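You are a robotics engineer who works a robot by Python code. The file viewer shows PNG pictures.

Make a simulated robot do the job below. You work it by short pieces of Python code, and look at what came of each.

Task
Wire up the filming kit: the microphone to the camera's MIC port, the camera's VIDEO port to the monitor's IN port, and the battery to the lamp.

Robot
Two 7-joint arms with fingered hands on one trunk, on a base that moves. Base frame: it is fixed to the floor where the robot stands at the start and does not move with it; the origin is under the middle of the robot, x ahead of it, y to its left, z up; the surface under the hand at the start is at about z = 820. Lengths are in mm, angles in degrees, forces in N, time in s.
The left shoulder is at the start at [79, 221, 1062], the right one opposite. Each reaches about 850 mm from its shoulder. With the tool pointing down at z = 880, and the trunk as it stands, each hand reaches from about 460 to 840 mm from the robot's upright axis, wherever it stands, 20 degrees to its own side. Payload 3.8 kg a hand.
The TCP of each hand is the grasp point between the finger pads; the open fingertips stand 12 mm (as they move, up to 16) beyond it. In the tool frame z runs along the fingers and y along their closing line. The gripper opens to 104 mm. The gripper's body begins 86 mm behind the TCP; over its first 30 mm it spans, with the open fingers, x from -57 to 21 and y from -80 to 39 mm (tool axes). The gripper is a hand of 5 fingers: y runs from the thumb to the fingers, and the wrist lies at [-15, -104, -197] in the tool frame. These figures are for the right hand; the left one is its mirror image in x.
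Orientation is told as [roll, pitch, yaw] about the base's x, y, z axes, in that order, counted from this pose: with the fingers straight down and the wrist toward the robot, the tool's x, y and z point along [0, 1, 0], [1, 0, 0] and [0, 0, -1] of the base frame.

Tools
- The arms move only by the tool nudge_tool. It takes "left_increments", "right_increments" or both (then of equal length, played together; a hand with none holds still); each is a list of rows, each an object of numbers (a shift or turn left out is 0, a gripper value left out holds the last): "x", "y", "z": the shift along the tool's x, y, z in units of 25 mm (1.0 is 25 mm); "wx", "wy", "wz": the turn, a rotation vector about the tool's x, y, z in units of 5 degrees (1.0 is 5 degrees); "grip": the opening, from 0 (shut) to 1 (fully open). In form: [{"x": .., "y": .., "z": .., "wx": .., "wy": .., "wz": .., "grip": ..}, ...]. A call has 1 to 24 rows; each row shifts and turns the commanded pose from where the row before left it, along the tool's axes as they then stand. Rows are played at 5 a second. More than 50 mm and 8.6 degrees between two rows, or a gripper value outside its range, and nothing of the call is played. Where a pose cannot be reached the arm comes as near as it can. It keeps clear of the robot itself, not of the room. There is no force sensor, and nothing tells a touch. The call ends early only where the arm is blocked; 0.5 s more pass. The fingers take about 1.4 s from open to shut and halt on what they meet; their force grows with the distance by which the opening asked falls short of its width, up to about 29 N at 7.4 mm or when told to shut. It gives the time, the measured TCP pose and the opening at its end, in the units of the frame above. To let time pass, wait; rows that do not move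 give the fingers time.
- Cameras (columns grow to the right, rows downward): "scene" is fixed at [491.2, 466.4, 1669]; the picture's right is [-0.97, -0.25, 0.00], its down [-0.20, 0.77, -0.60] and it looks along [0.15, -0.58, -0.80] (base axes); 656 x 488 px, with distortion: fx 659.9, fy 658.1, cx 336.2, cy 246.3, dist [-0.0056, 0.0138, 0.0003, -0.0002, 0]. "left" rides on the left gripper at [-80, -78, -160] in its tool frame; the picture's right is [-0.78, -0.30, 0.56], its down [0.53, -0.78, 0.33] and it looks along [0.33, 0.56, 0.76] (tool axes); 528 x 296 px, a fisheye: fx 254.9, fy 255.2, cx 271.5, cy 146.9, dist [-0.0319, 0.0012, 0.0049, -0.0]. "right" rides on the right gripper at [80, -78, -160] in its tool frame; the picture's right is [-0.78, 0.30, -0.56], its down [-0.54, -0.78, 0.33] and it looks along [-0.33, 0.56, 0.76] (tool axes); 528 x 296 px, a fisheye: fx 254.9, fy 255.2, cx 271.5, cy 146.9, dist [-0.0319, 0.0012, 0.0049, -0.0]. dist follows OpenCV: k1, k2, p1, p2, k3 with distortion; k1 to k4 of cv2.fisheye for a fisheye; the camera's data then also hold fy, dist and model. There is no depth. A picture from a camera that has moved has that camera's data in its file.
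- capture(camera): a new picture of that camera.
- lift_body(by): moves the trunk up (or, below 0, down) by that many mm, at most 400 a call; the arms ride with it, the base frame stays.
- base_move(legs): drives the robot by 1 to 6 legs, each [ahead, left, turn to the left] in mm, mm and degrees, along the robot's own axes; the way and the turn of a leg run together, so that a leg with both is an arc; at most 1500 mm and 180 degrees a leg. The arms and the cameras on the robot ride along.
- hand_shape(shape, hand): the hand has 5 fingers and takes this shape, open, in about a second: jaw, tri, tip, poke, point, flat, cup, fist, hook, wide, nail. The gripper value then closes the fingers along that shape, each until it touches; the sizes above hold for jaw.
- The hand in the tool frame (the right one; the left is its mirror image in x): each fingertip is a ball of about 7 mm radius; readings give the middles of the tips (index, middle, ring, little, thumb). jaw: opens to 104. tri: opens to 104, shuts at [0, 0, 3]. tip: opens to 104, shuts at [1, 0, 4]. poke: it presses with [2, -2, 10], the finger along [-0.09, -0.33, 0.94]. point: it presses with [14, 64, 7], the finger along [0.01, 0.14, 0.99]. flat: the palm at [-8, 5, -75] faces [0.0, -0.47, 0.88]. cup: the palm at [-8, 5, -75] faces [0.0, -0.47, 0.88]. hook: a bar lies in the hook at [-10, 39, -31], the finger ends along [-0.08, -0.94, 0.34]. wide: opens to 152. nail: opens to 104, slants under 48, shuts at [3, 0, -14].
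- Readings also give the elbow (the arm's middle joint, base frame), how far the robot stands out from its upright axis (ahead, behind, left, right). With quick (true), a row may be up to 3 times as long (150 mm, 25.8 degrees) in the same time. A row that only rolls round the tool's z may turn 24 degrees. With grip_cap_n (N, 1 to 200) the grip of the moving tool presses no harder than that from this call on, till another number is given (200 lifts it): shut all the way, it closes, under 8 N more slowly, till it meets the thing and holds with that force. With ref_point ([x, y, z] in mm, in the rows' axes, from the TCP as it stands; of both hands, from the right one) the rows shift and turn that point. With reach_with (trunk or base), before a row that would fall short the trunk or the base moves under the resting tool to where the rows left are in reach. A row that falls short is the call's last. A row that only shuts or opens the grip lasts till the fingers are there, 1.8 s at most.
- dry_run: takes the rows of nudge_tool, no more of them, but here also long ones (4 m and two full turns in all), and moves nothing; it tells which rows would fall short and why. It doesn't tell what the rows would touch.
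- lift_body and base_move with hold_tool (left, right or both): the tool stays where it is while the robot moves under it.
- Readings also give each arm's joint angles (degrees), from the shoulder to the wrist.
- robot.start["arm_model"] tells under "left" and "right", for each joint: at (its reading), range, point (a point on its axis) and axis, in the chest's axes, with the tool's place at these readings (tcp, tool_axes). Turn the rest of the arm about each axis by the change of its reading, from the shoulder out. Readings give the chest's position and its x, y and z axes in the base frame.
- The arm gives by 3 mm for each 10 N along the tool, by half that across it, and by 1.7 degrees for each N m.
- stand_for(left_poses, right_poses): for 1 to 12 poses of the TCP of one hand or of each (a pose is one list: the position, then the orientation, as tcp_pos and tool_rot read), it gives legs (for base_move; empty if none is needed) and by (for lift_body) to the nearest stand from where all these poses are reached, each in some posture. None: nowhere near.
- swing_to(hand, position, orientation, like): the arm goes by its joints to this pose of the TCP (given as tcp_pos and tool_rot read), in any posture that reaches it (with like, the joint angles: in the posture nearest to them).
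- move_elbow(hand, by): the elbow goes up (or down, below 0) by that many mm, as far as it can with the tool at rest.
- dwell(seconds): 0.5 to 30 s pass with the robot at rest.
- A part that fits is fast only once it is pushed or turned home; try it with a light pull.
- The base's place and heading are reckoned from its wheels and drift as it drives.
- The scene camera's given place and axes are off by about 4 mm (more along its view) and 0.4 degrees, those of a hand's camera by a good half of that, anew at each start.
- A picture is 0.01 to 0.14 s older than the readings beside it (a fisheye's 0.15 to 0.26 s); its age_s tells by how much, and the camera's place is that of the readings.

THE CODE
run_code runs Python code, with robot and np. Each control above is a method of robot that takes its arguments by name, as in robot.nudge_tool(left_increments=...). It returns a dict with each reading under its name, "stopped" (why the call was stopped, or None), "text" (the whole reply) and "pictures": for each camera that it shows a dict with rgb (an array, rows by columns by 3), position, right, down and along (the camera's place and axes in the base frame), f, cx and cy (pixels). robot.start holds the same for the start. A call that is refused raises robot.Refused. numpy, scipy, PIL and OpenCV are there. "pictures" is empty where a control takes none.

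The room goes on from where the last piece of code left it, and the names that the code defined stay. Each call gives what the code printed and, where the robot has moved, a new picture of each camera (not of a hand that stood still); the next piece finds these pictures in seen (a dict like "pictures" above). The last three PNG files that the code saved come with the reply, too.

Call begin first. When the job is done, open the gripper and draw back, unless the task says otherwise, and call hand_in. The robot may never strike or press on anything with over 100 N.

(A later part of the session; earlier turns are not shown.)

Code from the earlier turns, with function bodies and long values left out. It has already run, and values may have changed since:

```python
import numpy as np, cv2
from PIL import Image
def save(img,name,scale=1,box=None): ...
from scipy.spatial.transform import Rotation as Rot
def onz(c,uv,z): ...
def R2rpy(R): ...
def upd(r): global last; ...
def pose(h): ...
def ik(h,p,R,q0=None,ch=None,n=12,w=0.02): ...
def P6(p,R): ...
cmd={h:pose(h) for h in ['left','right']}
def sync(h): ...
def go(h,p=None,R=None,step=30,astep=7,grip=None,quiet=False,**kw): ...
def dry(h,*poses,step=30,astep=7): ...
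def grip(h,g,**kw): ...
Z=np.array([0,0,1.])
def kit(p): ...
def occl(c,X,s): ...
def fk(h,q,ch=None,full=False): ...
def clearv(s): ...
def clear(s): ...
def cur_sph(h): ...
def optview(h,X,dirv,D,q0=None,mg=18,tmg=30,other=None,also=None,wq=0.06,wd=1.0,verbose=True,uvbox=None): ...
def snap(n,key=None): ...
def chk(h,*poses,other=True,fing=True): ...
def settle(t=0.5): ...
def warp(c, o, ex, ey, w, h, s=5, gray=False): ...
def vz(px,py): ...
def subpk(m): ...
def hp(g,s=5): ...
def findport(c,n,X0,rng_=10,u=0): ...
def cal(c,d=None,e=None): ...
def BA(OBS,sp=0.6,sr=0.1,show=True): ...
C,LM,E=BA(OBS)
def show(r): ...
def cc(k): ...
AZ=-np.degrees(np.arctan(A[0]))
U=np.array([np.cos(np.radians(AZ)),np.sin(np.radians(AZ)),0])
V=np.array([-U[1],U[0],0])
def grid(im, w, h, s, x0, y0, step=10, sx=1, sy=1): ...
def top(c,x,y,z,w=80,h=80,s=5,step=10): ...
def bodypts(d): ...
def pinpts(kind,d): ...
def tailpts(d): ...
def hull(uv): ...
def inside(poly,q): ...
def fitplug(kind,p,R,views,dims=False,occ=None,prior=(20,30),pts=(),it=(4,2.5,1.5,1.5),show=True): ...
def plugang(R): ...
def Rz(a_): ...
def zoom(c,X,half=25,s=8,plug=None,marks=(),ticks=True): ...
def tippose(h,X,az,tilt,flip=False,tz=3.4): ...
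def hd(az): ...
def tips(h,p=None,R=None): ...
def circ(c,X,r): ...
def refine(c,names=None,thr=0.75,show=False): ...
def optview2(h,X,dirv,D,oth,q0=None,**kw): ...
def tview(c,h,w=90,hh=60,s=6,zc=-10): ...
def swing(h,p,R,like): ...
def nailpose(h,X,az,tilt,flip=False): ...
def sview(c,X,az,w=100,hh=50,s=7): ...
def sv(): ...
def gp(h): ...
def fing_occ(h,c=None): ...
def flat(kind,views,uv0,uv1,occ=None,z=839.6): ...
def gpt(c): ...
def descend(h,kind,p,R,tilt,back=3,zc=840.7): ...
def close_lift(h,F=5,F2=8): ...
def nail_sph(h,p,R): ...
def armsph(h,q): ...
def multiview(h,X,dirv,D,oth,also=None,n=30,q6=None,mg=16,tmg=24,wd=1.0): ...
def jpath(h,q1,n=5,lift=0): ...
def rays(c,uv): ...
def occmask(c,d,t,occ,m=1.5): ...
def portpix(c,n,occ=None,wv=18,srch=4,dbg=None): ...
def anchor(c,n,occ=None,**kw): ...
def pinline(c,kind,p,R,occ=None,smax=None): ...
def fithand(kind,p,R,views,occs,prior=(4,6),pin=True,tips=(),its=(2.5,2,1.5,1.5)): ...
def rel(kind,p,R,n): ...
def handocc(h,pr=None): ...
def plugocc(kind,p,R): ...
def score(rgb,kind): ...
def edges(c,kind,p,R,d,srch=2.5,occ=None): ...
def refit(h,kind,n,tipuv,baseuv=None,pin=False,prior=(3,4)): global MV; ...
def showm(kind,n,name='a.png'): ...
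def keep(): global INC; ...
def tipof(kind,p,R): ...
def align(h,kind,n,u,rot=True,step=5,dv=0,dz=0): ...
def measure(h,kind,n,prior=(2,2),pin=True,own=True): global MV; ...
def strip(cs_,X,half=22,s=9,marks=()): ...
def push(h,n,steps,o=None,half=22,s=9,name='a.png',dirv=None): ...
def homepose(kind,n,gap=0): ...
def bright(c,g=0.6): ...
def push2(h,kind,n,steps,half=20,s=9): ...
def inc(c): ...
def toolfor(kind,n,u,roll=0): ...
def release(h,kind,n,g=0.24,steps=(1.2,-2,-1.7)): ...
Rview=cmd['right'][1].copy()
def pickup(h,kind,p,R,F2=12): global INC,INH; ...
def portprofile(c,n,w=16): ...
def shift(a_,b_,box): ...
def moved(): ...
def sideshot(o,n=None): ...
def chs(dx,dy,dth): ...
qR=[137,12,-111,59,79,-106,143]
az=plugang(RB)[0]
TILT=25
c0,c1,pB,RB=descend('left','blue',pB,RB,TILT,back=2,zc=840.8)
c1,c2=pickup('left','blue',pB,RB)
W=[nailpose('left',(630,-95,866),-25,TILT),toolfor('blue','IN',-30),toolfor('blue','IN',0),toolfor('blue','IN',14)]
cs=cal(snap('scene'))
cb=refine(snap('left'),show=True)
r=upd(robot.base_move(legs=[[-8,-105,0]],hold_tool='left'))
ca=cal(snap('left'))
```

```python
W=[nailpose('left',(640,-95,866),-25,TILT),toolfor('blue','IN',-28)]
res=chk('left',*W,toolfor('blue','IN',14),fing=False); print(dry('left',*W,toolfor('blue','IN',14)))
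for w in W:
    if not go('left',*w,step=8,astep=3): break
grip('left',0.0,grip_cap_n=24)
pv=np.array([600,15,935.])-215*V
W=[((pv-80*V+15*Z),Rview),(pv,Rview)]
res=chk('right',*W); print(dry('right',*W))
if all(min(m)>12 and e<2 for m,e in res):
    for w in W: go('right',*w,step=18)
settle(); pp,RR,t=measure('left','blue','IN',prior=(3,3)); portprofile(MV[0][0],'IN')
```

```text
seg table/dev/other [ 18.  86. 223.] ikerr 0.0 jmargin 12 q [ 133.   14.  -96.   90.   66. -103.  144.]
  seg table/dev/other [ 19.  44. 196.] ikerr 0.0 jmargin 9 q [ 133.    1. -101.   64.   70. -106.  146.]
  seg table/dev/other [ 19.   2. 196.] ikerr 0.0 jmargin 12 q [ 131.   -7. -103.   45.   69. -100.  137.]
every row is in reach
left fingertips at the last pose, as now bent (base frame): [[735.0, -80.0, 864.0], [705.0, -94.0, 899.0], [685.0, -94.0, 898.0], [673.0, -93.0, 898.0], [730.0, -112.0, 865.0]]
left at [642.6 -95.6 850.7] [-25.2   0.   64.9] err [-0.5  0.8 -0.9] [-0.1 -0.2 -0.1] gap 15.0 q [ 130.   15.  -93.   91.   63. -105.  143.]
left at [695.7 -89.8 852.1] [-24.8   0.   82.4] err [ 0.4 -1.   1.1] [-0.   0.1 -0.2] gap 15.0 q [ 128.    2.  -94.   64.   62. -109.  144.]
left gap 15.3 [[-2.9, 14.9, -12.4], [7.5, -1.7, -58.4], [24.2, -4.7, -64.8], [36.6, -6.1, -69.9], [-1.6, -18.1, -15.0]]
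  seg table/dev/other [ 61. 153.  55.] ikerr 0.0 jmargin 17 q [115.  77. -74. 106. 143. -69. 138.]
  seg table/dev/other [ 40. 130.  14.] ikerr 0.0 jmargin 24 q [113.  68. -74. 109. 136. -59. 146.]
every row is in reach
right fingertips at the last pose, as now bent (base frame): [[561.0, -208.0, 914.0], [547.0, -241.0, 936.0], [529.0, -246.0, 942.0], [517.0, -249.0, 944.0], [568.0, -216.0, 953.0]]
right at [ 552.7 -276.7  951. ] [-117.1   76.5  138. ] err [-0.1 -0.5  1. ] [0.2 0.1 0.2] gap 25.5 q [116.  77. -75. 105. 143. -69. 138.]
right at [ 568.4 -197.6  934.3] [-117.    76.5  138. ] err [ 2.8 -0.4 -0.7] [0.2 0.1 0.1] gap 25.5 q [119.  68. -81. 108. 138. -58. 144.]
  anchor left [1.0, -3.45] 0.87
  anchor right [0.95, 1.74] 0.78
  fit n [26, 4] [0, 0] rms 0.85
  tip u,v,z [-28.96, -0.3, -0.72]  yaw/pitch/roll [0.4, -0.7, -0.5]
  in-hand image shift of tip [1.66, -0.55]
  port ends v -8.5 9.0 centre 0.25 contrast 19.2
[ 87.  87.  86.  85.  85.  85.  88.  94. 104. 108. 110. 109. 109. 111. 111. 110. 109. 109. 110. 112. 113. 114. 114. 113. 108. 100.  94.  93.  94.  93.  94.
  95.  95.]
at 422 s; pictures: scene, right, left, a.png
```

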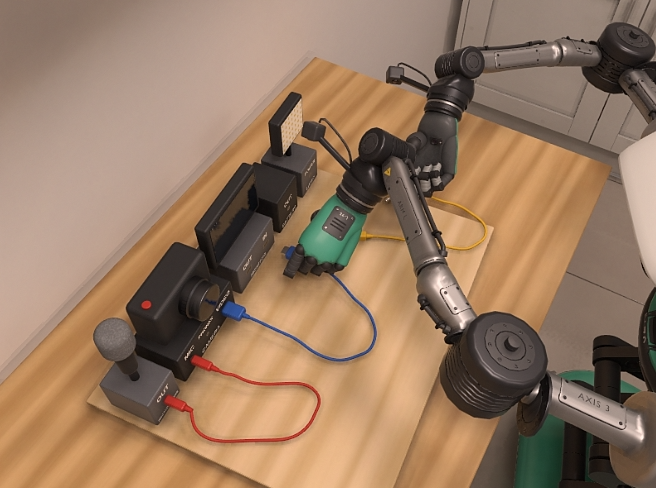

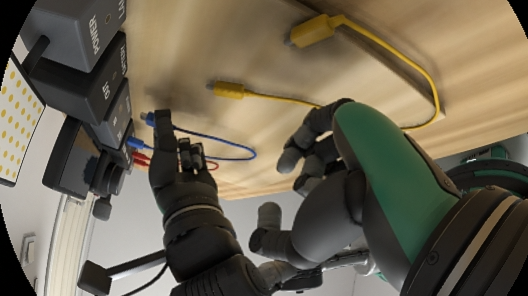

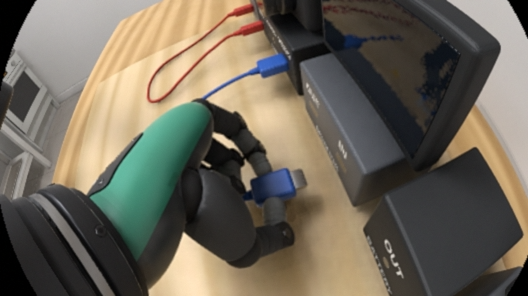

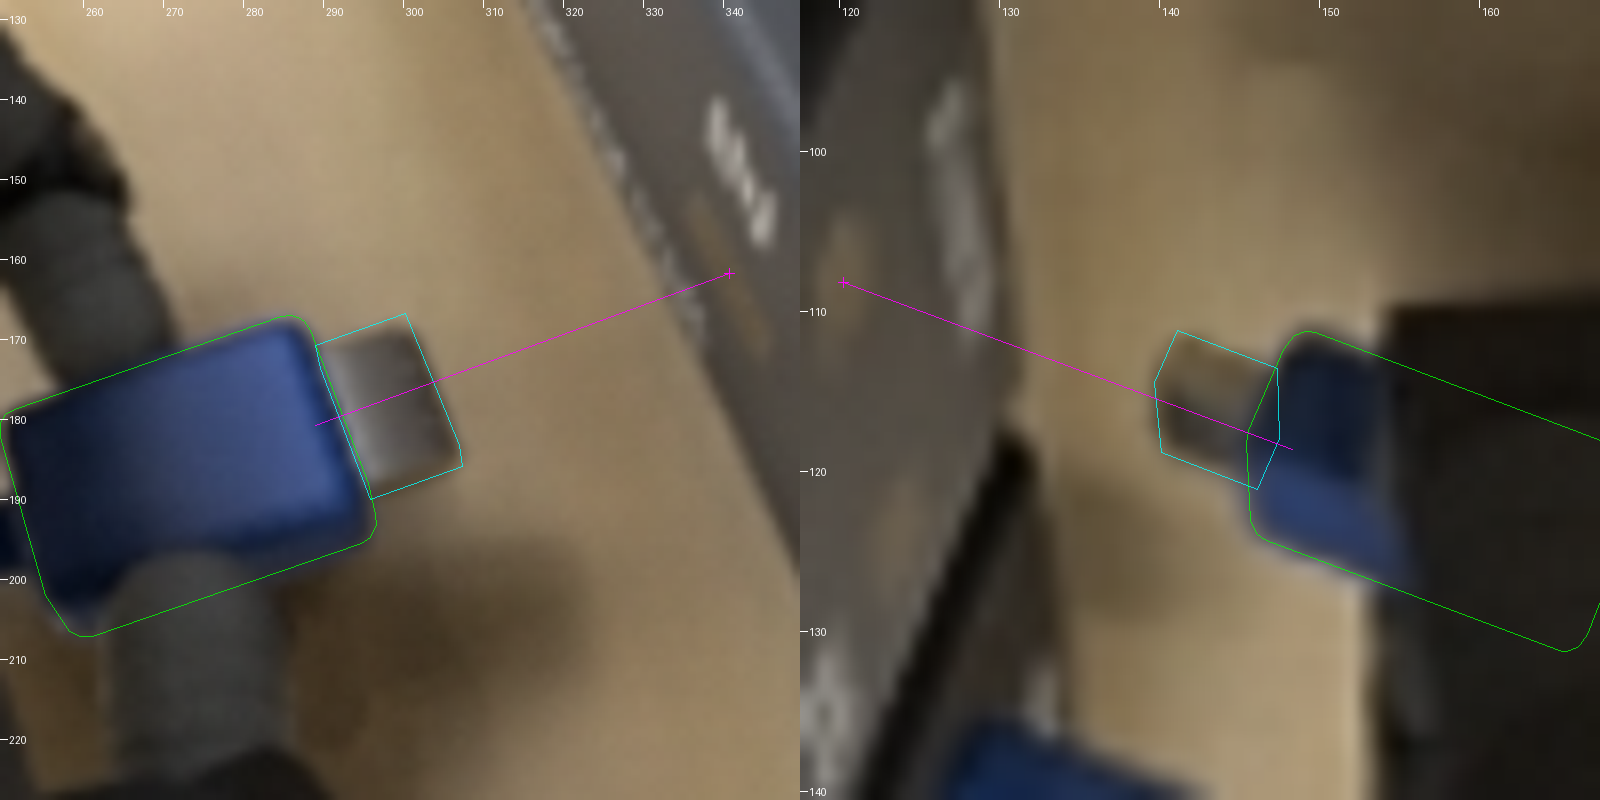

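```python
keep(); align('left','blue','IN',-14,rot=False); pp,RR,t=measure('left','blue','IN'); portprofile(MV[0][0],'IN')
```

```text
left at [708.4 -90.5 850.5] [-24.6   0.   82.2] err [-1.7  0.4 -1.2] [ 0.   0.3 -0.4] gap 15.0 q [ 128.   -0.  -95.   58.   62. -107.  142.]
  anchor left [1.14, -3.84] 0.83
  anchor right [0.95, 1.97] 0.72
  fit n [31, 5] [0, 0] rms 0.53
  tip u,v,z [-14.97, -0.16, -0.92]  yaw/pitch/roll [0.5, -0.6, -0.3]
  in-hand image shift of tip [-0.08, -0.23]
  port ends v -8.5 9.25 centre 0.375 contrast 21.6
[ 83.  80.  80.  81.  82.  84.  85.  91. 100. 103. 102. 102. 102. 102. 104. 105. 108. 109. 111. 111. 114. 114. 116. 113. 109.  99.  93.  92.  92.  92.  91.
  92.  95.]
at 424 s; pictures: scene, left, a.png
```

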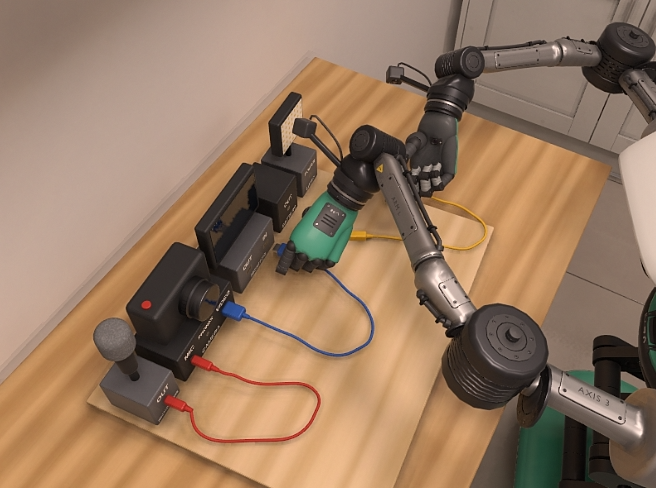

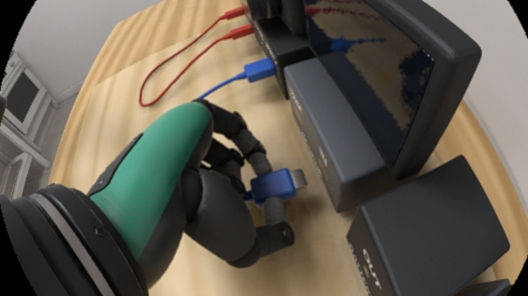

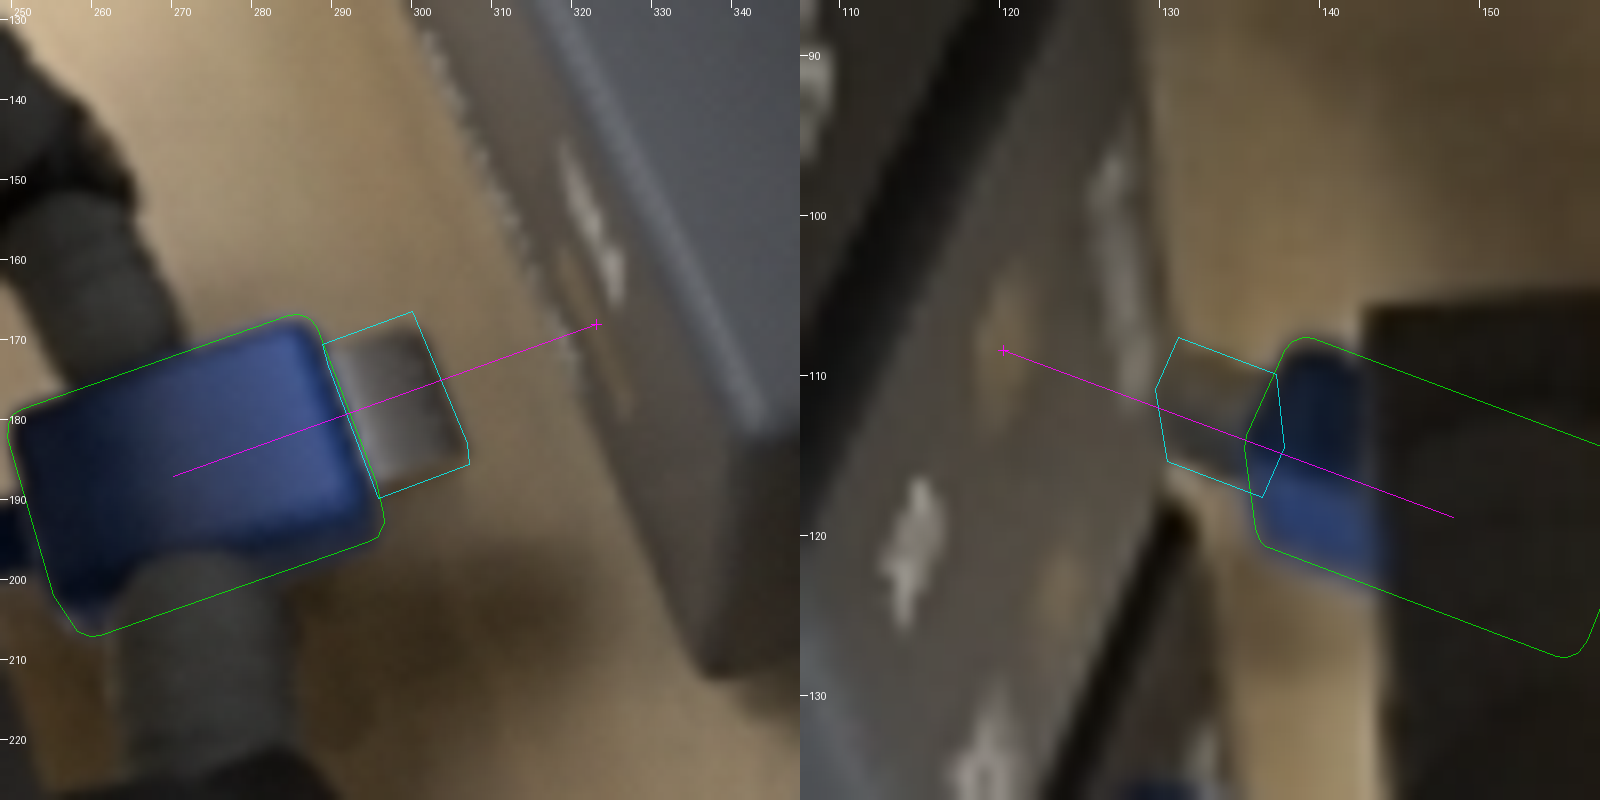

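```python
SIDEREF=LM['IN']+20*Z
go('left',cmd['left'][0]+8*U+0.5*V+0.5*Z,step=3); settle(.6); pp,RR,t=measure('left','blue','IN'); Image.open('a.png').save('b.png')
push2('left','blue','IN',[4,3,2.5])
```

```text
left at [716.7 -91.3 851.7] [-24.7   0.1  82.2] err [-1.4  0.4 -0.5] [-0.1  0.2 -0.4] gap 13.9 q [ 128.   -2.  -95.   55.   62. -106.  140.]
  anchor left [0.96, -3.99] 0.66
  anchor right [0.76, 1.98] 0.66
  fit n [33, 4] [0, 0] rms 0.61
  tip u,v,z [-6.45, 1.29, -0.45]  yaw/pitch/roll [4.4, -0.8, 0.0]
  in-hand image shift of tip [-0.83, -1.55]
step 4 err u,v,z [-0.6  1.6 -0.4] rot [-0.   0.2 -0.4] gap 13.9 [-3.3, 14.5, -13.1] [-3.3, -17.7, -13.4]
step 3 err u,v,z [-2.1  0.6  0.5] rot [-0.   0.2 -0.4] gap 13.8 [-3.3, 14.5, -13.1] [-3.3, -17.7, -13.4]
step 2.5 err u,v,z [-2.7 -0.2 -0. ] rot [-0.2  0.1 -0.5] gap 13.7 [-3.3, 14.5, -13.1] [-3.1, -17.1, -14.0]
at 429 s; pictures: scene, left, b.png, a.png
```

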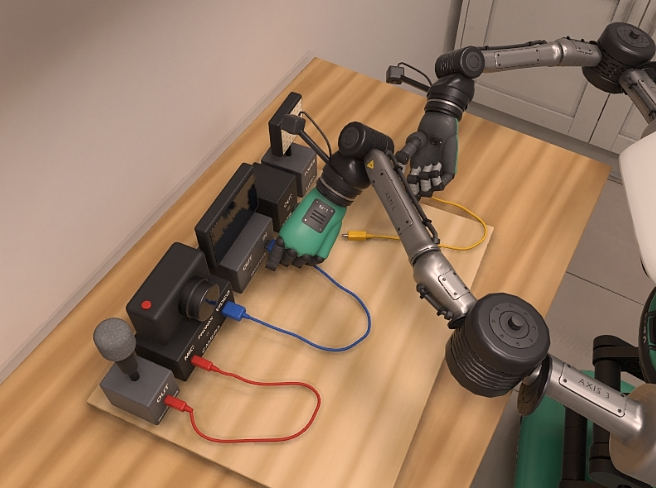

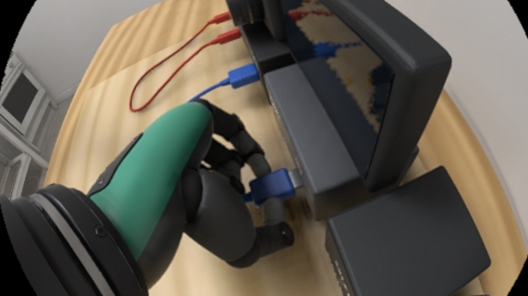

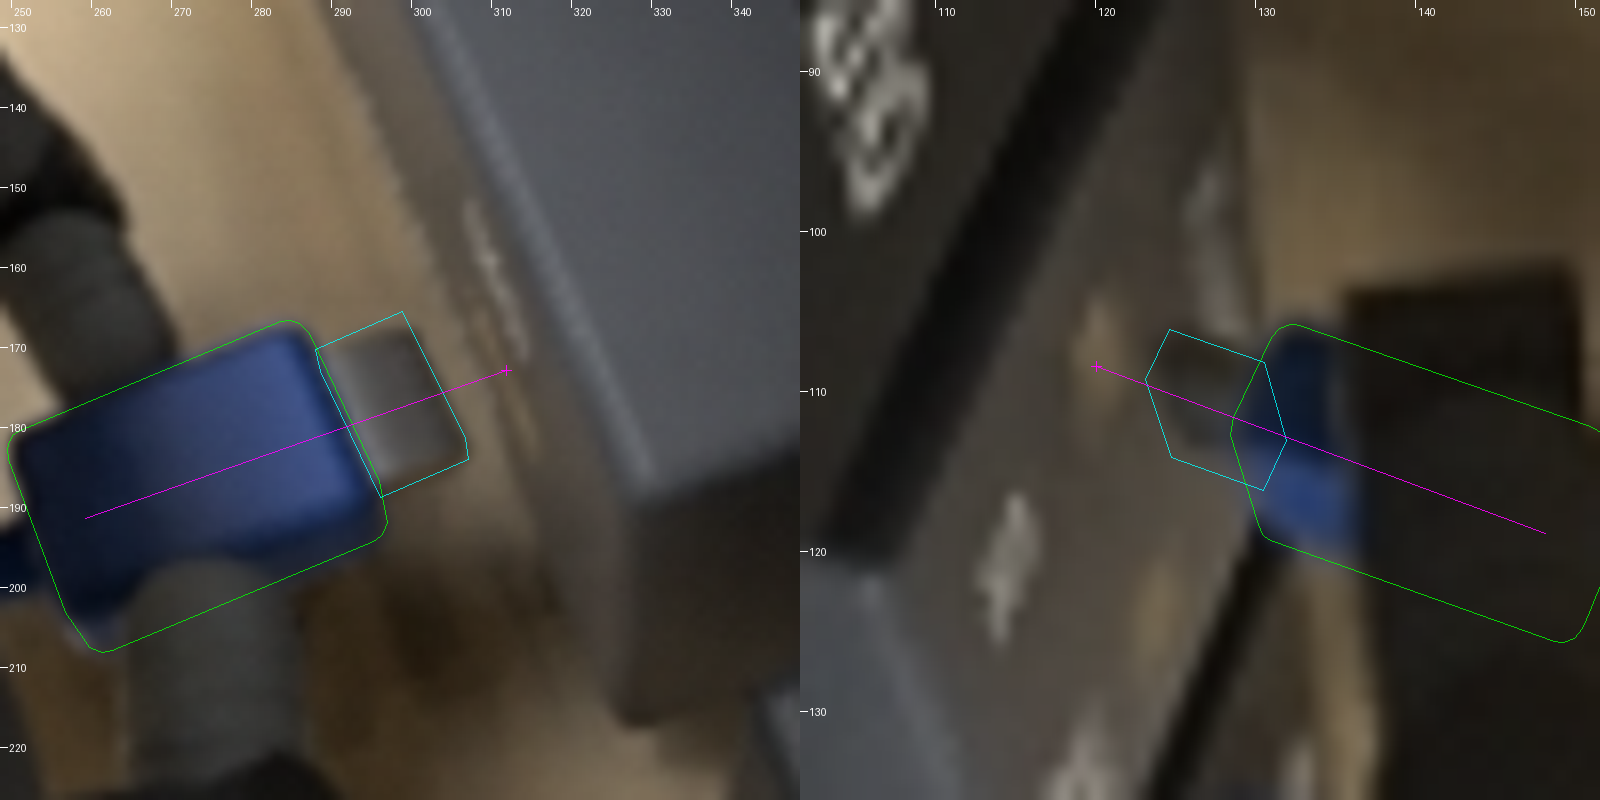

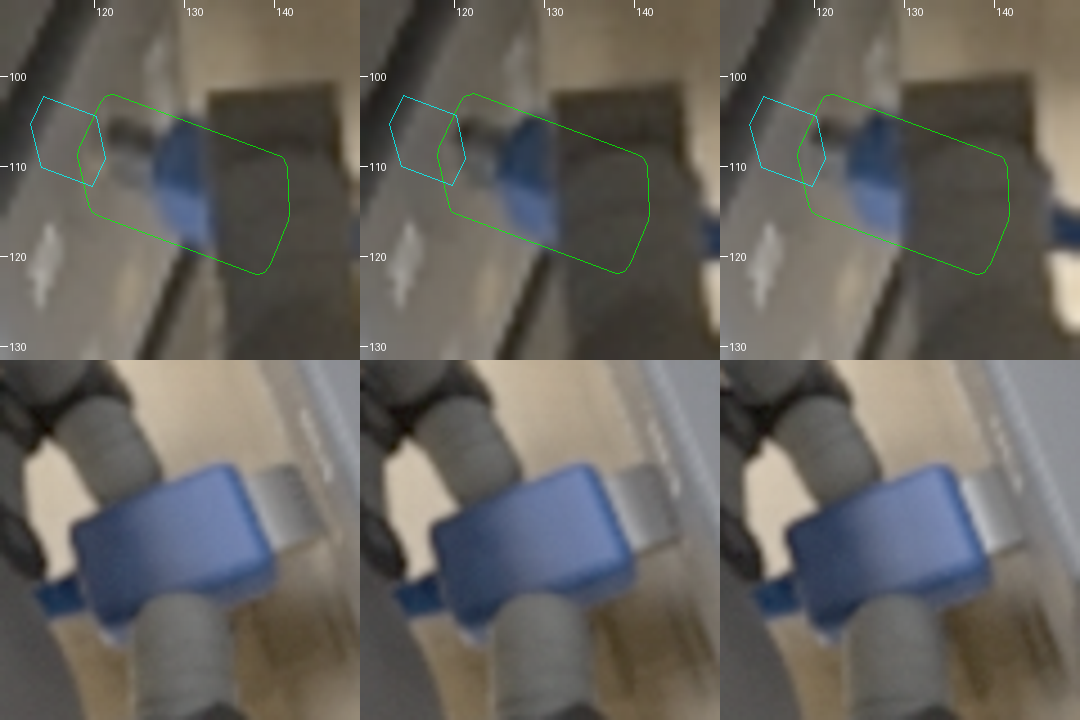

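```python
go('left',cmd['left'][0]+0.4*V+0.2*Z); grip('left',0.0,grip_cap_n=29)
push2('left','blue','IN',[2.5,2,1.5,1.5])
```

```text
left at [724.7 -92.9 852.2] [-24.8   0.2  82.1] err [-2.8 -0.  -0.2] [-0.2  0.1 -0.5] gap 13.7 q [ 128.   -4.  -95.   51.   61. -105.  138.]
left gap 13.7 [[-3.3, 14.5, -13.1], [8.0, -1.5, -59.0], [25.1, -4.3, -66.6], [37.0, -6.3, -71.1], [-2.5, -16.3, -14.1]]
step 2.5 err u,v,z [-3.7  0.1 -1.3] rot [-0.1  0.1 -0.3] gap 13.6 [-3.3, 14.5, -13.1] [-2.5, -16.3, -14.1]
step 2 err u,v,z [-4.4  1.2 -0.4] rot [-0.1  0.1 -0.2] gap 13.6 [-3.3, 14.5, -13.1] [-1.3, -17.2, -14.4]
step 1.5 err u,v,z [-4.3  1.5  0.3] rot [-0.1  0.2 -0.4] gap 13.6 [-3.5, 15.2, -13.4] [-0.8, -17.0, -14.3]
step 1.5 err u,v,z [-3.6  0.1 -0.7] rot [-0.1 -0.  -0.4] gap 13.6 [-2.9, 13.9, -12.9] [-0.8, -17.0, -14.3]
at 434 s; pictures: scene, left, a.png
```

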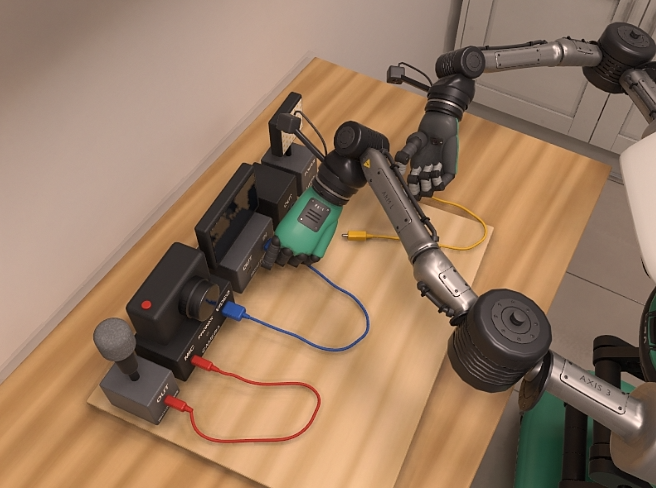

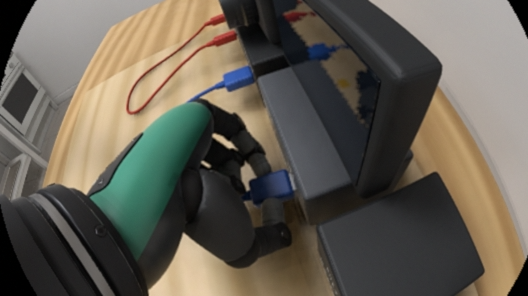

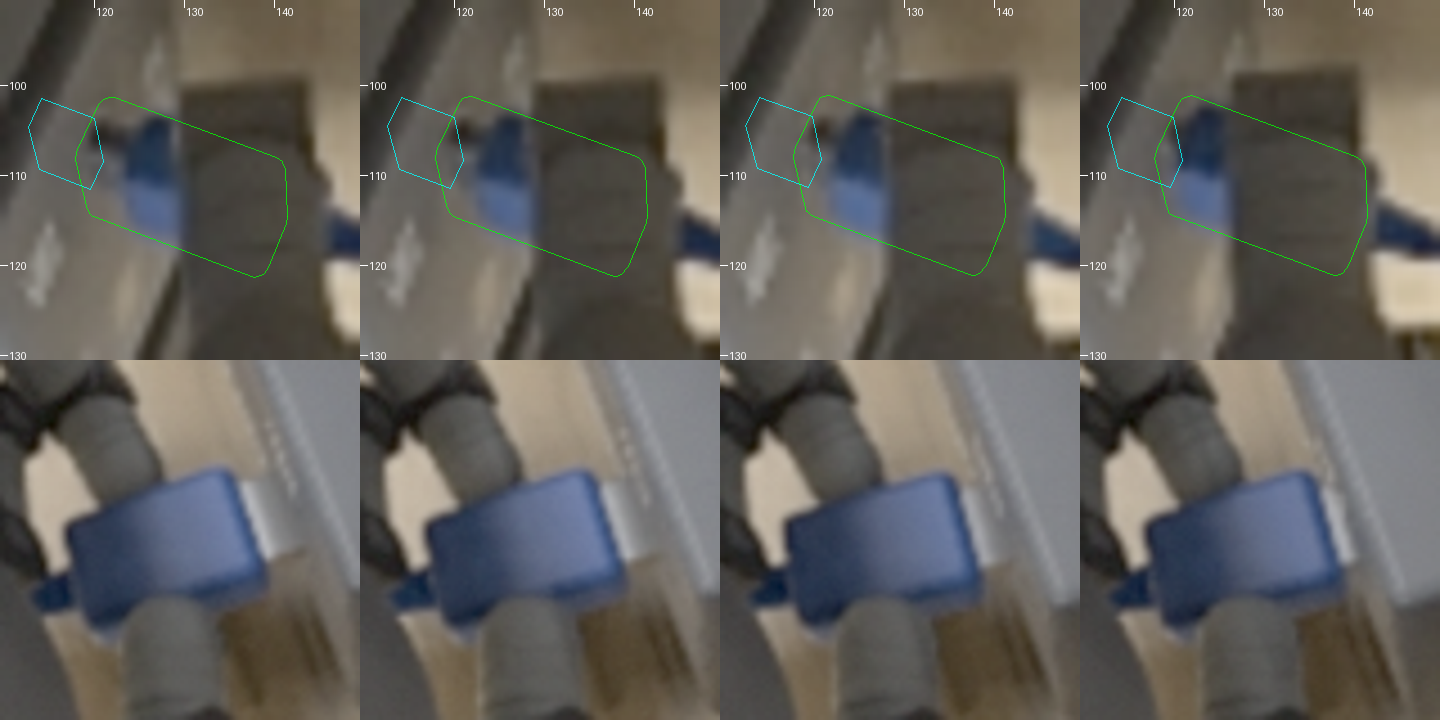

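```python
go('left',cmd['left'][0]-0.6*V+0.2*Z)
push2('left','blue','IN',[1.5,1.5,1.5])
```

```text
left at [731.8 -94.6 851.9] [-24.8   0.1  82.1] err [-3.   0.  -0.7] [-0.1  0.1 -0.5] gap 13.5 q [ 127.   -5.  -95.   47.   61. -104.  136.]
step 1.5 err u,v,z [-4.3 -0.  -0.6] rot [-0.1  0.1 -0.5] gap 13.5 [-2.9, 13.9, -12.9] [-4.0, -17.2, -14.0]
step 1.5 err u,v,z [-3.4 -0.1 -0.9] rot [-0.1  0.2 -0.5] gap 13.7 [-2.9, 13.9, -12.9] [-4.0, -17.2, -14.0]
step 1.5 err u,v,z [-4.9  0.3 -0.7] rot [-0.2  0.2 -0.5] gap 13.7 [-2.9, 13.9, -12.9] [-2.1, -17.1, -14.0]
at 438 s; pictures: scene, a.png
```

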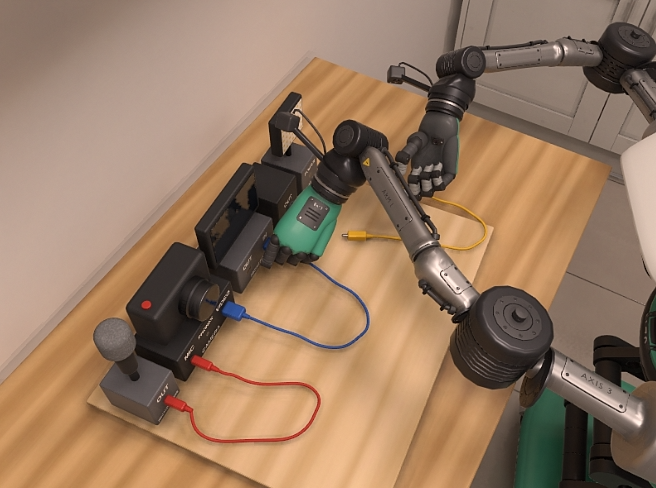

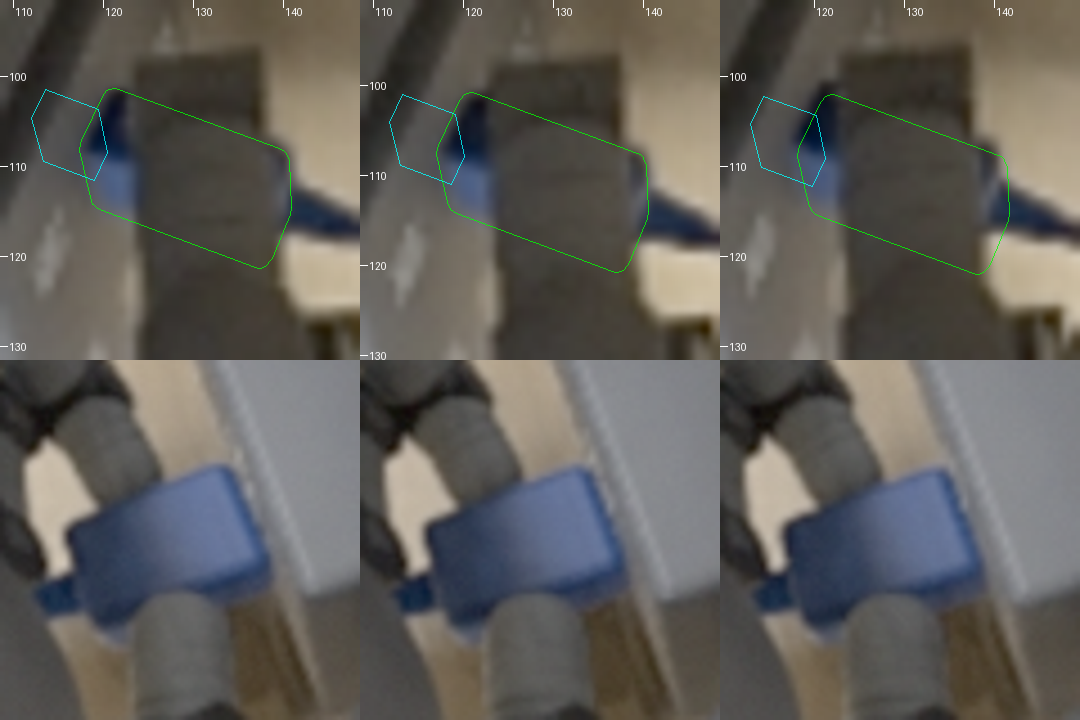

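```python
release('left','blue','IN',g=0.32,steps=(-2,-2,-1)); moved()
```

```text
step -2 err u,v,z [-3.   0.4 -0.7] rot [-0.  -0.  -0.6] gap 13.7 [-2.9, 13.9, -12.9] [-2.1, -17.1, -14.0]
step -2 err u,v,z [-1.1  0.4 -0.8] rot [-0.1  0.1 -0.4] gap 13.7 [-2.9, 13.9, -12.9] [-2.1, -17.1, -14.0]
step -1 err u,v,z [-0.4  0.3 -0.8] rot [-0.1  0.1 -0.4] gap 13.6 [-2.9, 13.9, -12.9] [-3.1, -17.5, -14.3]
left gap 33.8 [[-1.8, 24.3, -14.3], [9.1, -4.8, -47.7], [24.6, -7.2, -56.7], [36.7, -8.1, -65.8], [-2.0, -25.0, -14.7]]
left at [727.7 -92.2 873.4] [-24.8   0.2  82.5] err [0.3 1.2 0.8] [-0.2  0.1 -0.1] gap 33.2 q [ 129.   -5.  -94.   48.   61. -106.  136.]
left at [692.5 -87.2 887.8] [-24.8   0.1  82.5] err [-0.4  0.6  0.2] [-0.1  0.1 -0.1] gap 33.2 q [ 132.    2.  -93.   63.   64. -111.  142.]
{'redbtn': (np.float64(-0.05), np.float64(-0.04), 1.0), 'michead': (np.float64(-0.05), np.float64(-0.02), 1.0), 'camtop': (np.float64(-0.05), np.float64(-0.03), 1.0), 'boardcorner': (np.float64(-0.02), np.float64(-0.01), 1.0), 'lamp': (np.float64(-0.28), np.float64(0.2), 0.96), 'table': (np.float64(-0.01), np.float64(0.0), 1.0), 'montop': (np.float64(-0.03), np.float64(-0.04), 0.98)}
at 446 s; pictures: scene, left, a.png
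```

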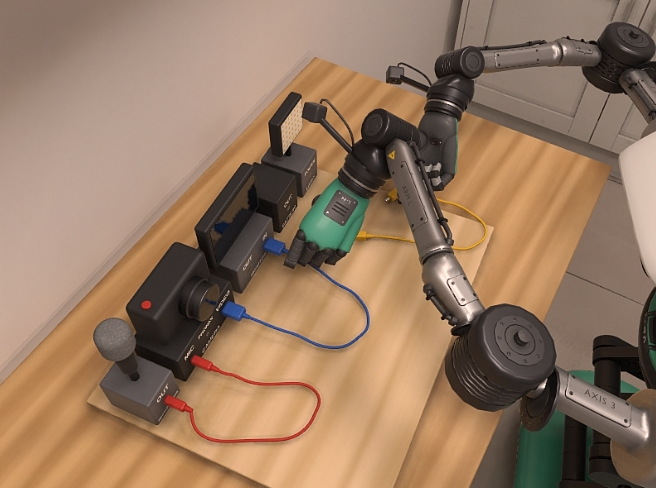

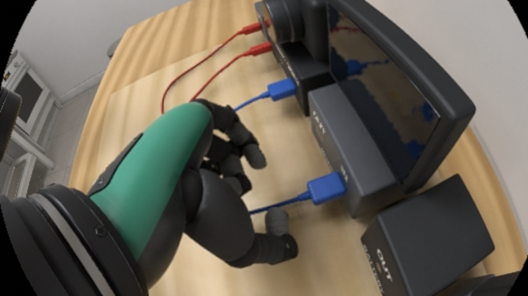

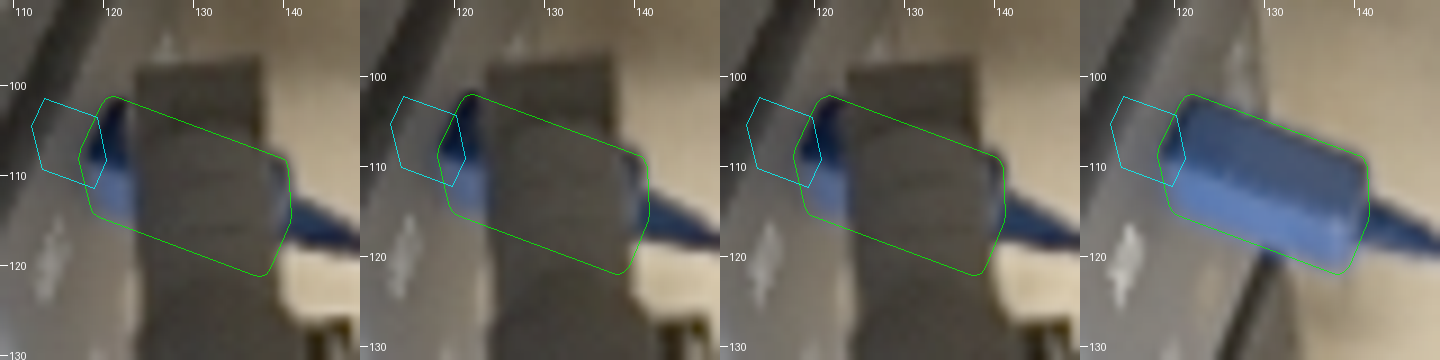

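```python
W=[nailpose('left',(640,-30,950),-30,TILT),nailpose('left',(620,140,970),-70,15)]
res=chk('left',*W,fing=False)
for w in W:
    if not go('left',*w,step=25): break
settle(); cs=cal(snap('scene')); moved()
Mv=np.eye(3)-2*np.outer(V,V); RviewL=Mv@Rview@np.diag([-1,1,1.]); print(np.linalg.det(RviewL),R2rpy(RviewL))
def viewL(n): return LM[n]-162*U+125.6*V+72*Z,RviewL
pY,RY=flat('yel',[cs],(372,237),(342,236),z=840.2); pZ,RZ=flat('yel',[cs],(404,187),(386,201),z=840.2)
for dy in (0,50,106,150):
    ch=chs(8*dy/106,dy,0); s='dy %d:'%dy
    for n in ('bat','lamp'):
        ins=nailpose('right',LM[n]-13*U+4*Z,AZ,24)
        for du in (0,-35):
            q,e,m=ik('right',ins[0]+du*U,ins[1],q0=qR,ch=ch)[0]; s+=' R %s %.0f/%.1f'%(n,m,e)
        q,e,m=ik('left',*viewL(n),q0=[131,50,-97,103,141,-44,148],ch=ch)[0]; s+=' | L %.0f/%.1f %s |'%(m,e,np.round(q))
    print(s)
save(np.hstack([zoom(cs,pY,35,9,('yel',pY,RY)),zoom(cs,pZ,35,9,('yel',pZ,RZ))]),'a.png')
```

```text
seg table/dev/other [72. 67. 66.] ikerr 0.0 jmargin 7 q [ 141.   27.  -93.   95.   71. -101.  130.]
  seg table/dev/other [106. 101. 157.] ikerr 0.0 jmargin 17 q [138.  61. -84. 102.  80. -84.  66.]
left at [640.8 -30.1 935.1] [-25.    0.   59.6] err [-2.2  1.6 -0.5] [-0.   0.  -0.4] gap 33.2 q [ 143.   28.  -94.   96.   72. -101.  130.]
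left at [620.6 139.8 954.6] [-15.2   0.2  19.6] err [ 0.3  0.6 -0.6] [-0.3  0.1 -0.4] gap 33.2 q [142.  62. -89. 102.  82. -82.  66.]
{'redbtn': (np.float64(-0.05), np.float64(-0.04), 1.0), 'michead': (np.float64(-0.05), np.float64(-0.02), 1.0), 'camtop': (np.float64(-0.05), np.float64(-0.03), 1.0), 'boardcorner': (np.float64(-0.03), np.float64(-0.01), 1.0), 'lamp': (np.float64(-0.04), np.float64(-0.05), 1.0), 'table': (np.float64(-0.01), np.float64(-0.0), 1.0), 'montop': (np.float64(-0.03), np.float64(-0.04), 0.98)}
0.9999999999999999 [ 116.8   76.7 -156.6]
init [ 616.9 -166.2  840.2] 12.605300574971801
yel c [ 618.3 -168.2  840.2] az/el/roll [14.9 -0.   0. ] n [32] rms 0.25 
init [ 575.8 -271.8  840.2] 59.42812001035033
yel c [ 577.2 -272.5  840.2] az/el/roll [57.7  0.  -0. ] n [22] rms 0.23 
dy 0: R bat 9/0.0 R bat 6/0.0 | L 14/0.0 [123.  52. -88.  84. 150. -77. 122.] | R lamp 10/0.0 R lamp 8/0.0 | L 16/0.0 [123.  46. -88.  89. 148. -67. 129.] |
dy 50: R bat 10/0.0 R bat 7/0.0 | L 15/0.0 [123.  48. -88.  86. 149. -71. 126.] | R lamp 11/0.0 R lamp 9/0.0 | L 17/0.0 [123.  40. -88.  89. 147. -62. 132.] |
dy 106: R bat 11/0.0 R bat 9/0.0 | L 17/0.0 [123.  42. -88.  87. 147. -65. 130.] | R lamp 13/0.0 R lamp 10/0.0 | L 19/0.0 [123.  33. -89.  87. 145. -57. 136.] |
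dy 150: R bat 12/0.0 R bat 10/0.0 | L 18/0.0 [123.  36. -88.  87. 146. -61. 133.] | R lamp 14/0.0 R lamp 11/0.0 | L 20/0.0 [124.  26. -89.  84. 144. -54. 138.] |
at 450 s; pictures: scene, left, a.png
```

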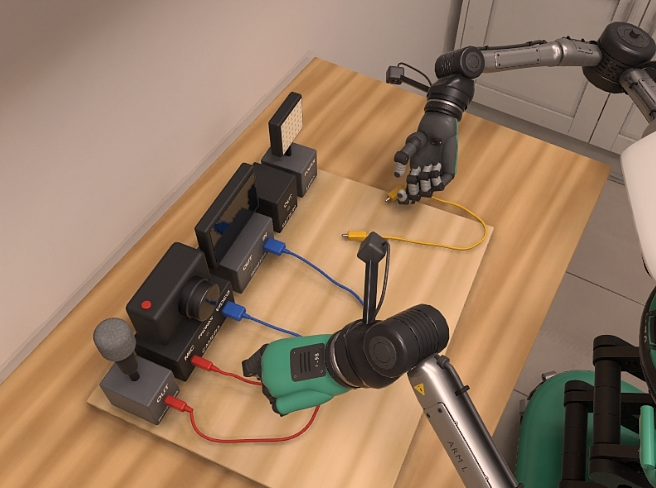

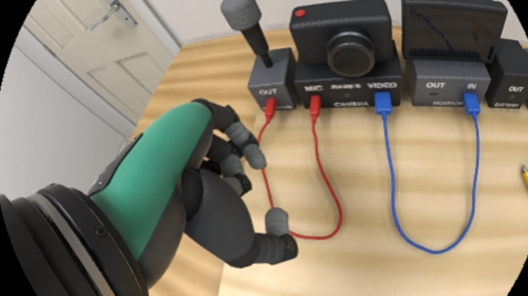

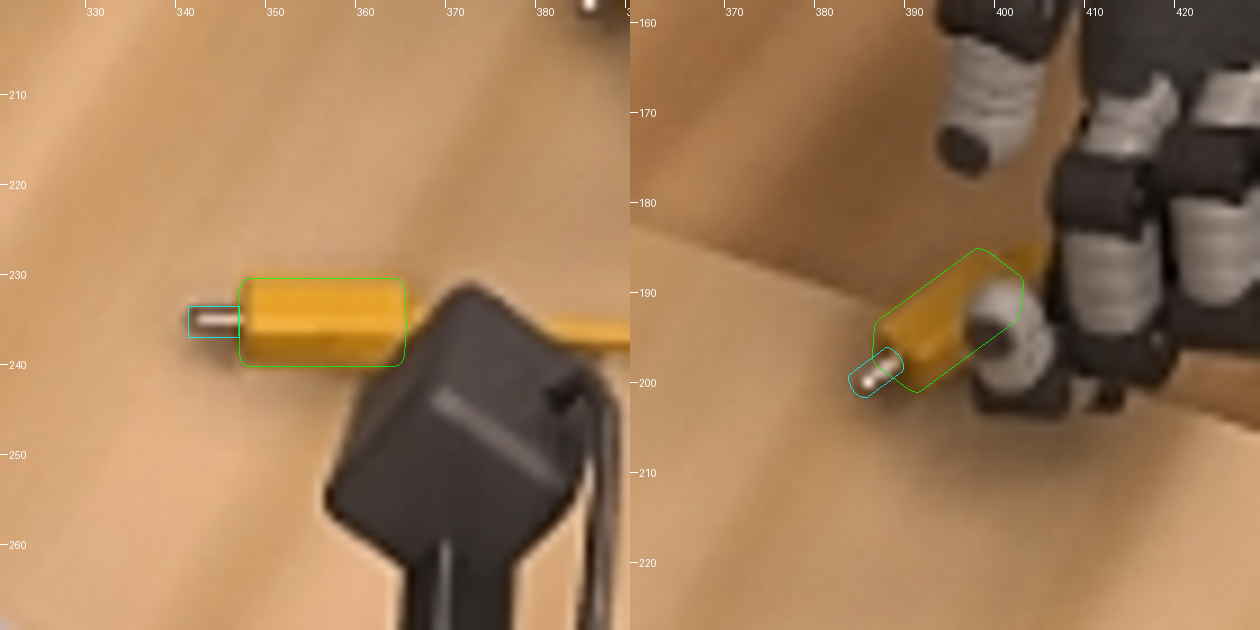

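```python
TILT=24; az=plugang(RZ)[0]
g=nailpose('right',np.array([*(pZ-2*hd(az))[:2],841.5]),az,TILT)
p0=cmd['right'][0]+np.array([0,-60,25]); q1=ik('right',g[0]+90*Z,g[1],q0=[150,64,-96,114,82,-88,84])[0][0]
W=[(p0,Rview)]+[(p0+(g[0]+90*Z-p0)*t,(Rot.from_matrix(Rview)*Rot.from_rotvec(Rot.from_matrix(Rview.T@g[1]).as_rotvec()*t)).as_matrix()) for t in (.33,.66,1)]+[(g[0]+40*Z,g[1])]
res=chk('right',*W,fing=False); t=dry('right',*W); print(t)
if all(min(m)>20 and e<2 for m,e in res) and 'every row' in t:
    for w in W:
        if not go('right',*w,step=20,astep=6): break
    grip('right',0.24,grip_cap_n=5); settle(); cr=refine(snap('right'),show=True); cl=refine(snap('left'),show=True)
    pZ,RZ,_=fitplug('yel',pZ,RZ,[cr],occ=fing_occ('right'),prior=(np.array([4,4,.1]),np.array([.3,.3,8])),it=(4,3,2,1.5))
    save(np.hstack([zoom(cr,pZ,50,7,('yel',pZ,RZ)),top(cr,*pZ[:2],834,100,100,7)]),'a.png')
```

```text
seg table/dev/other [ 58. 146. 329.] ikerr 0.0 jmargin 22 q [118.  73. -77. 104. 142. -67. 140.]
  seg table/dev/other [ 61. 129. 347.] ikerr 0.0 jmargin 28 q [125.  65. -76. 101. 119. -81. 127.]
  seg table/dev/other [ 77. 117. 329.] ikerr 0.0 jmargin 28 q [130.  61. -78. 108.  97. -87. 113.]
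  seg table/dev/other [ 82. 113. 245.] ikerr 0.0 jmargin 23 q [133.  60. -82. 121.  71. -87. 101.]
  seg table/dev/other [ 35. 106. 249.] ikerr 0.0 jmargin 18 q [128.  62. -85. 126.  65. -83. 104.]
every row is in reach
right fingertips at the last pose, as now bent (base frame): [[593.0, -286.0, 881.0], [561.0, -292.0, 907.0], [548.0, -307.0, 908.0], [541.0, -317.0, 909.0], [560.0, -264.0, 882.0]]
right at [ 565.3 -258.4  961.3] [-117.    76.5  137.8] err [-0.3 -1.2  1.3] [ 0.2  0.1 -0.1] gap 25.4 q [118.  73. -77. 103. 142. -68. 140.]
right at [ 570.8 -262.   945.9] [ 35.2  68.3 -57.1] err [ 1.2 -0.1  0.1] [ 0.1  0.1 -0.3] gap 25.4 q [125.  65. -76. 100. 120. -81. 127.]
right at [ 574.8 -267.5  933.6] [ 33.   34.4 -44.5] err [ 1.1 -0.9  2. ] [ 0.2  0.3 -0.2] gap 25.4 q [133.  61. -80. 107.  98. -86. 113.]
right at [ 579.2 -271.4  916.4] [ 23.9   0.  -32.2] err [ 1.4  0.1 -0.6] [-0.1  0.1  0.1] gap 25.4 q [135.  60. -85. 121.  72. -86. 101.]
right at [ 579.9 -271.2  867.6] [ 24.1   0.1 -32.3] err [2.1 0.3 0.6] [ 0.1  0.  -0. ] gap 25.4 q [133.  63. -90. 125.  67. -81. 104.]
right gap 25.4 [[1.7, 19.9, -14.2], [-7.9, -4.3, -46.9], [-25.1, -7.2, -56.2], [-36.4, -8.2, -62.1], [3.0, -20.2, -14.2]]
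  ports [('OUT', [52.66, 76.32], 0.79), ('bat', [145.69, 68.78], 0.86), ('lamp', [218.44, 68.68], 0.77)] e [0.46, 0.52, 1.66, 0.04, -0.12, 0.09] cam [518.16, -224.27, 1042.82]
yel c [ 577.7 -272.3  840.2] az/el/roll [60.1 -0.  -0.1] n [34] rms 0.22
at 458 s; pictures: scene, right, a.png
```

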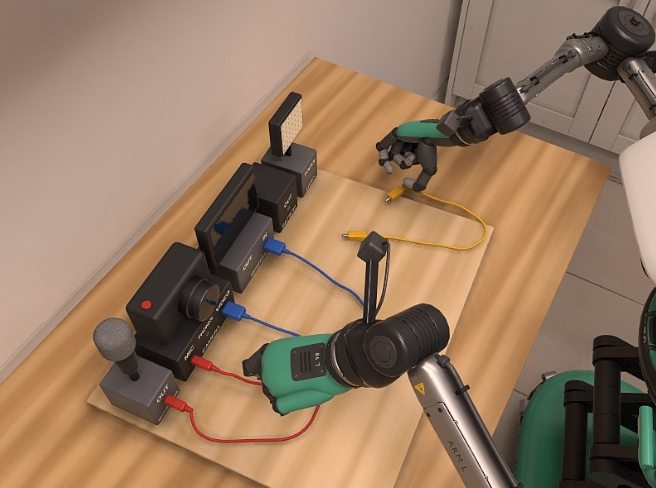

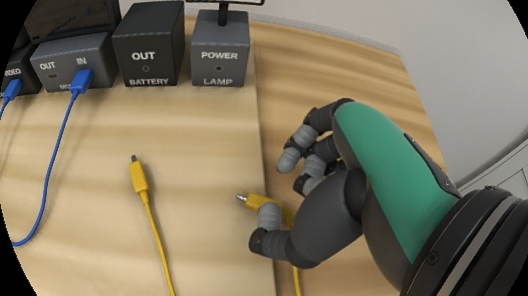

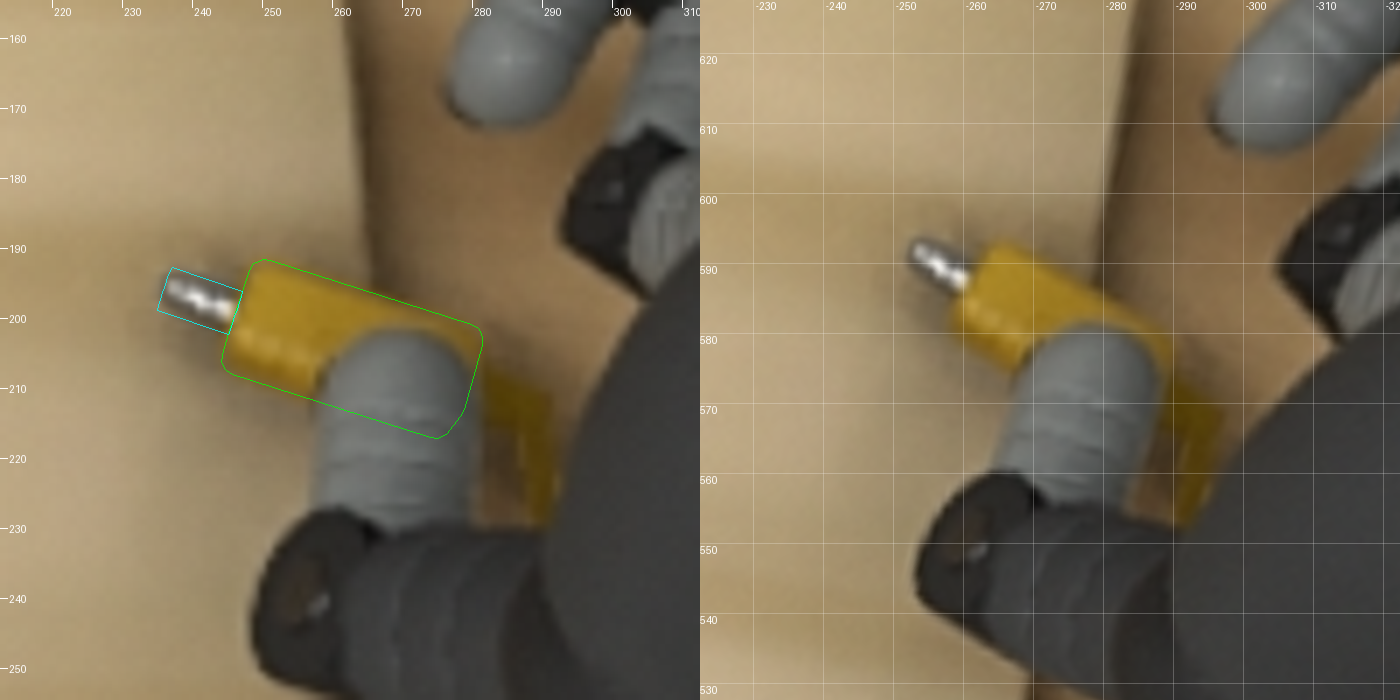

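```python
c0,c1,pZ,RZ=descend('right','yel',pZ,RZ,TILT,back=2,zc=841.3)
save(np.hstack([zoom(c,gpt(c),45,7,('yel',pZ,RZ)) for c in (c0,c1)]),'a.png')
```

```text
right at [ 580.2 -271.3  847.8] [ 24.    0.1 -30.2] err [ 2. -0. -1.] [ 0.1  0.1 -0.3] gap 25.4 q [131.  64. -91. 126.  65. -78. 103.]
right at [ 579.3 -272.7  833.9] [ 24.    0.1 -30.2] err [ 1.1 -1.4 -0.9] [ 0.1  0.1 -0.3] gap 25.4 q [129.  65. -92. 127.  63. -77. 104.]
yel c [ 577.8 -272.2  840.2] az/el/roll [59.2 -0.1 -0.2] n [56] rms 0.37 
offset [ 1.5 -0.8 -0.8]
right at [ 578.  -270.8  831.4] [ 24.    0.2 -31. ] err [ 1.1 -0.4 -0.3] [ 0.1  0.2 -0.2] gap 25.4 q [129.  64. -92. 128.  62. -78. 105.]
right at [ 578.2 -270.8  829. ] [ 24.    0.1 -31. ] err [ 1.3 -0.4  1.3] [ 0.1  0.1 -0.2] gap 25.4 q [128.  64. -92. 127.  62. -77. 105.]
at 462 s; pictures: scene, right, a.png
```

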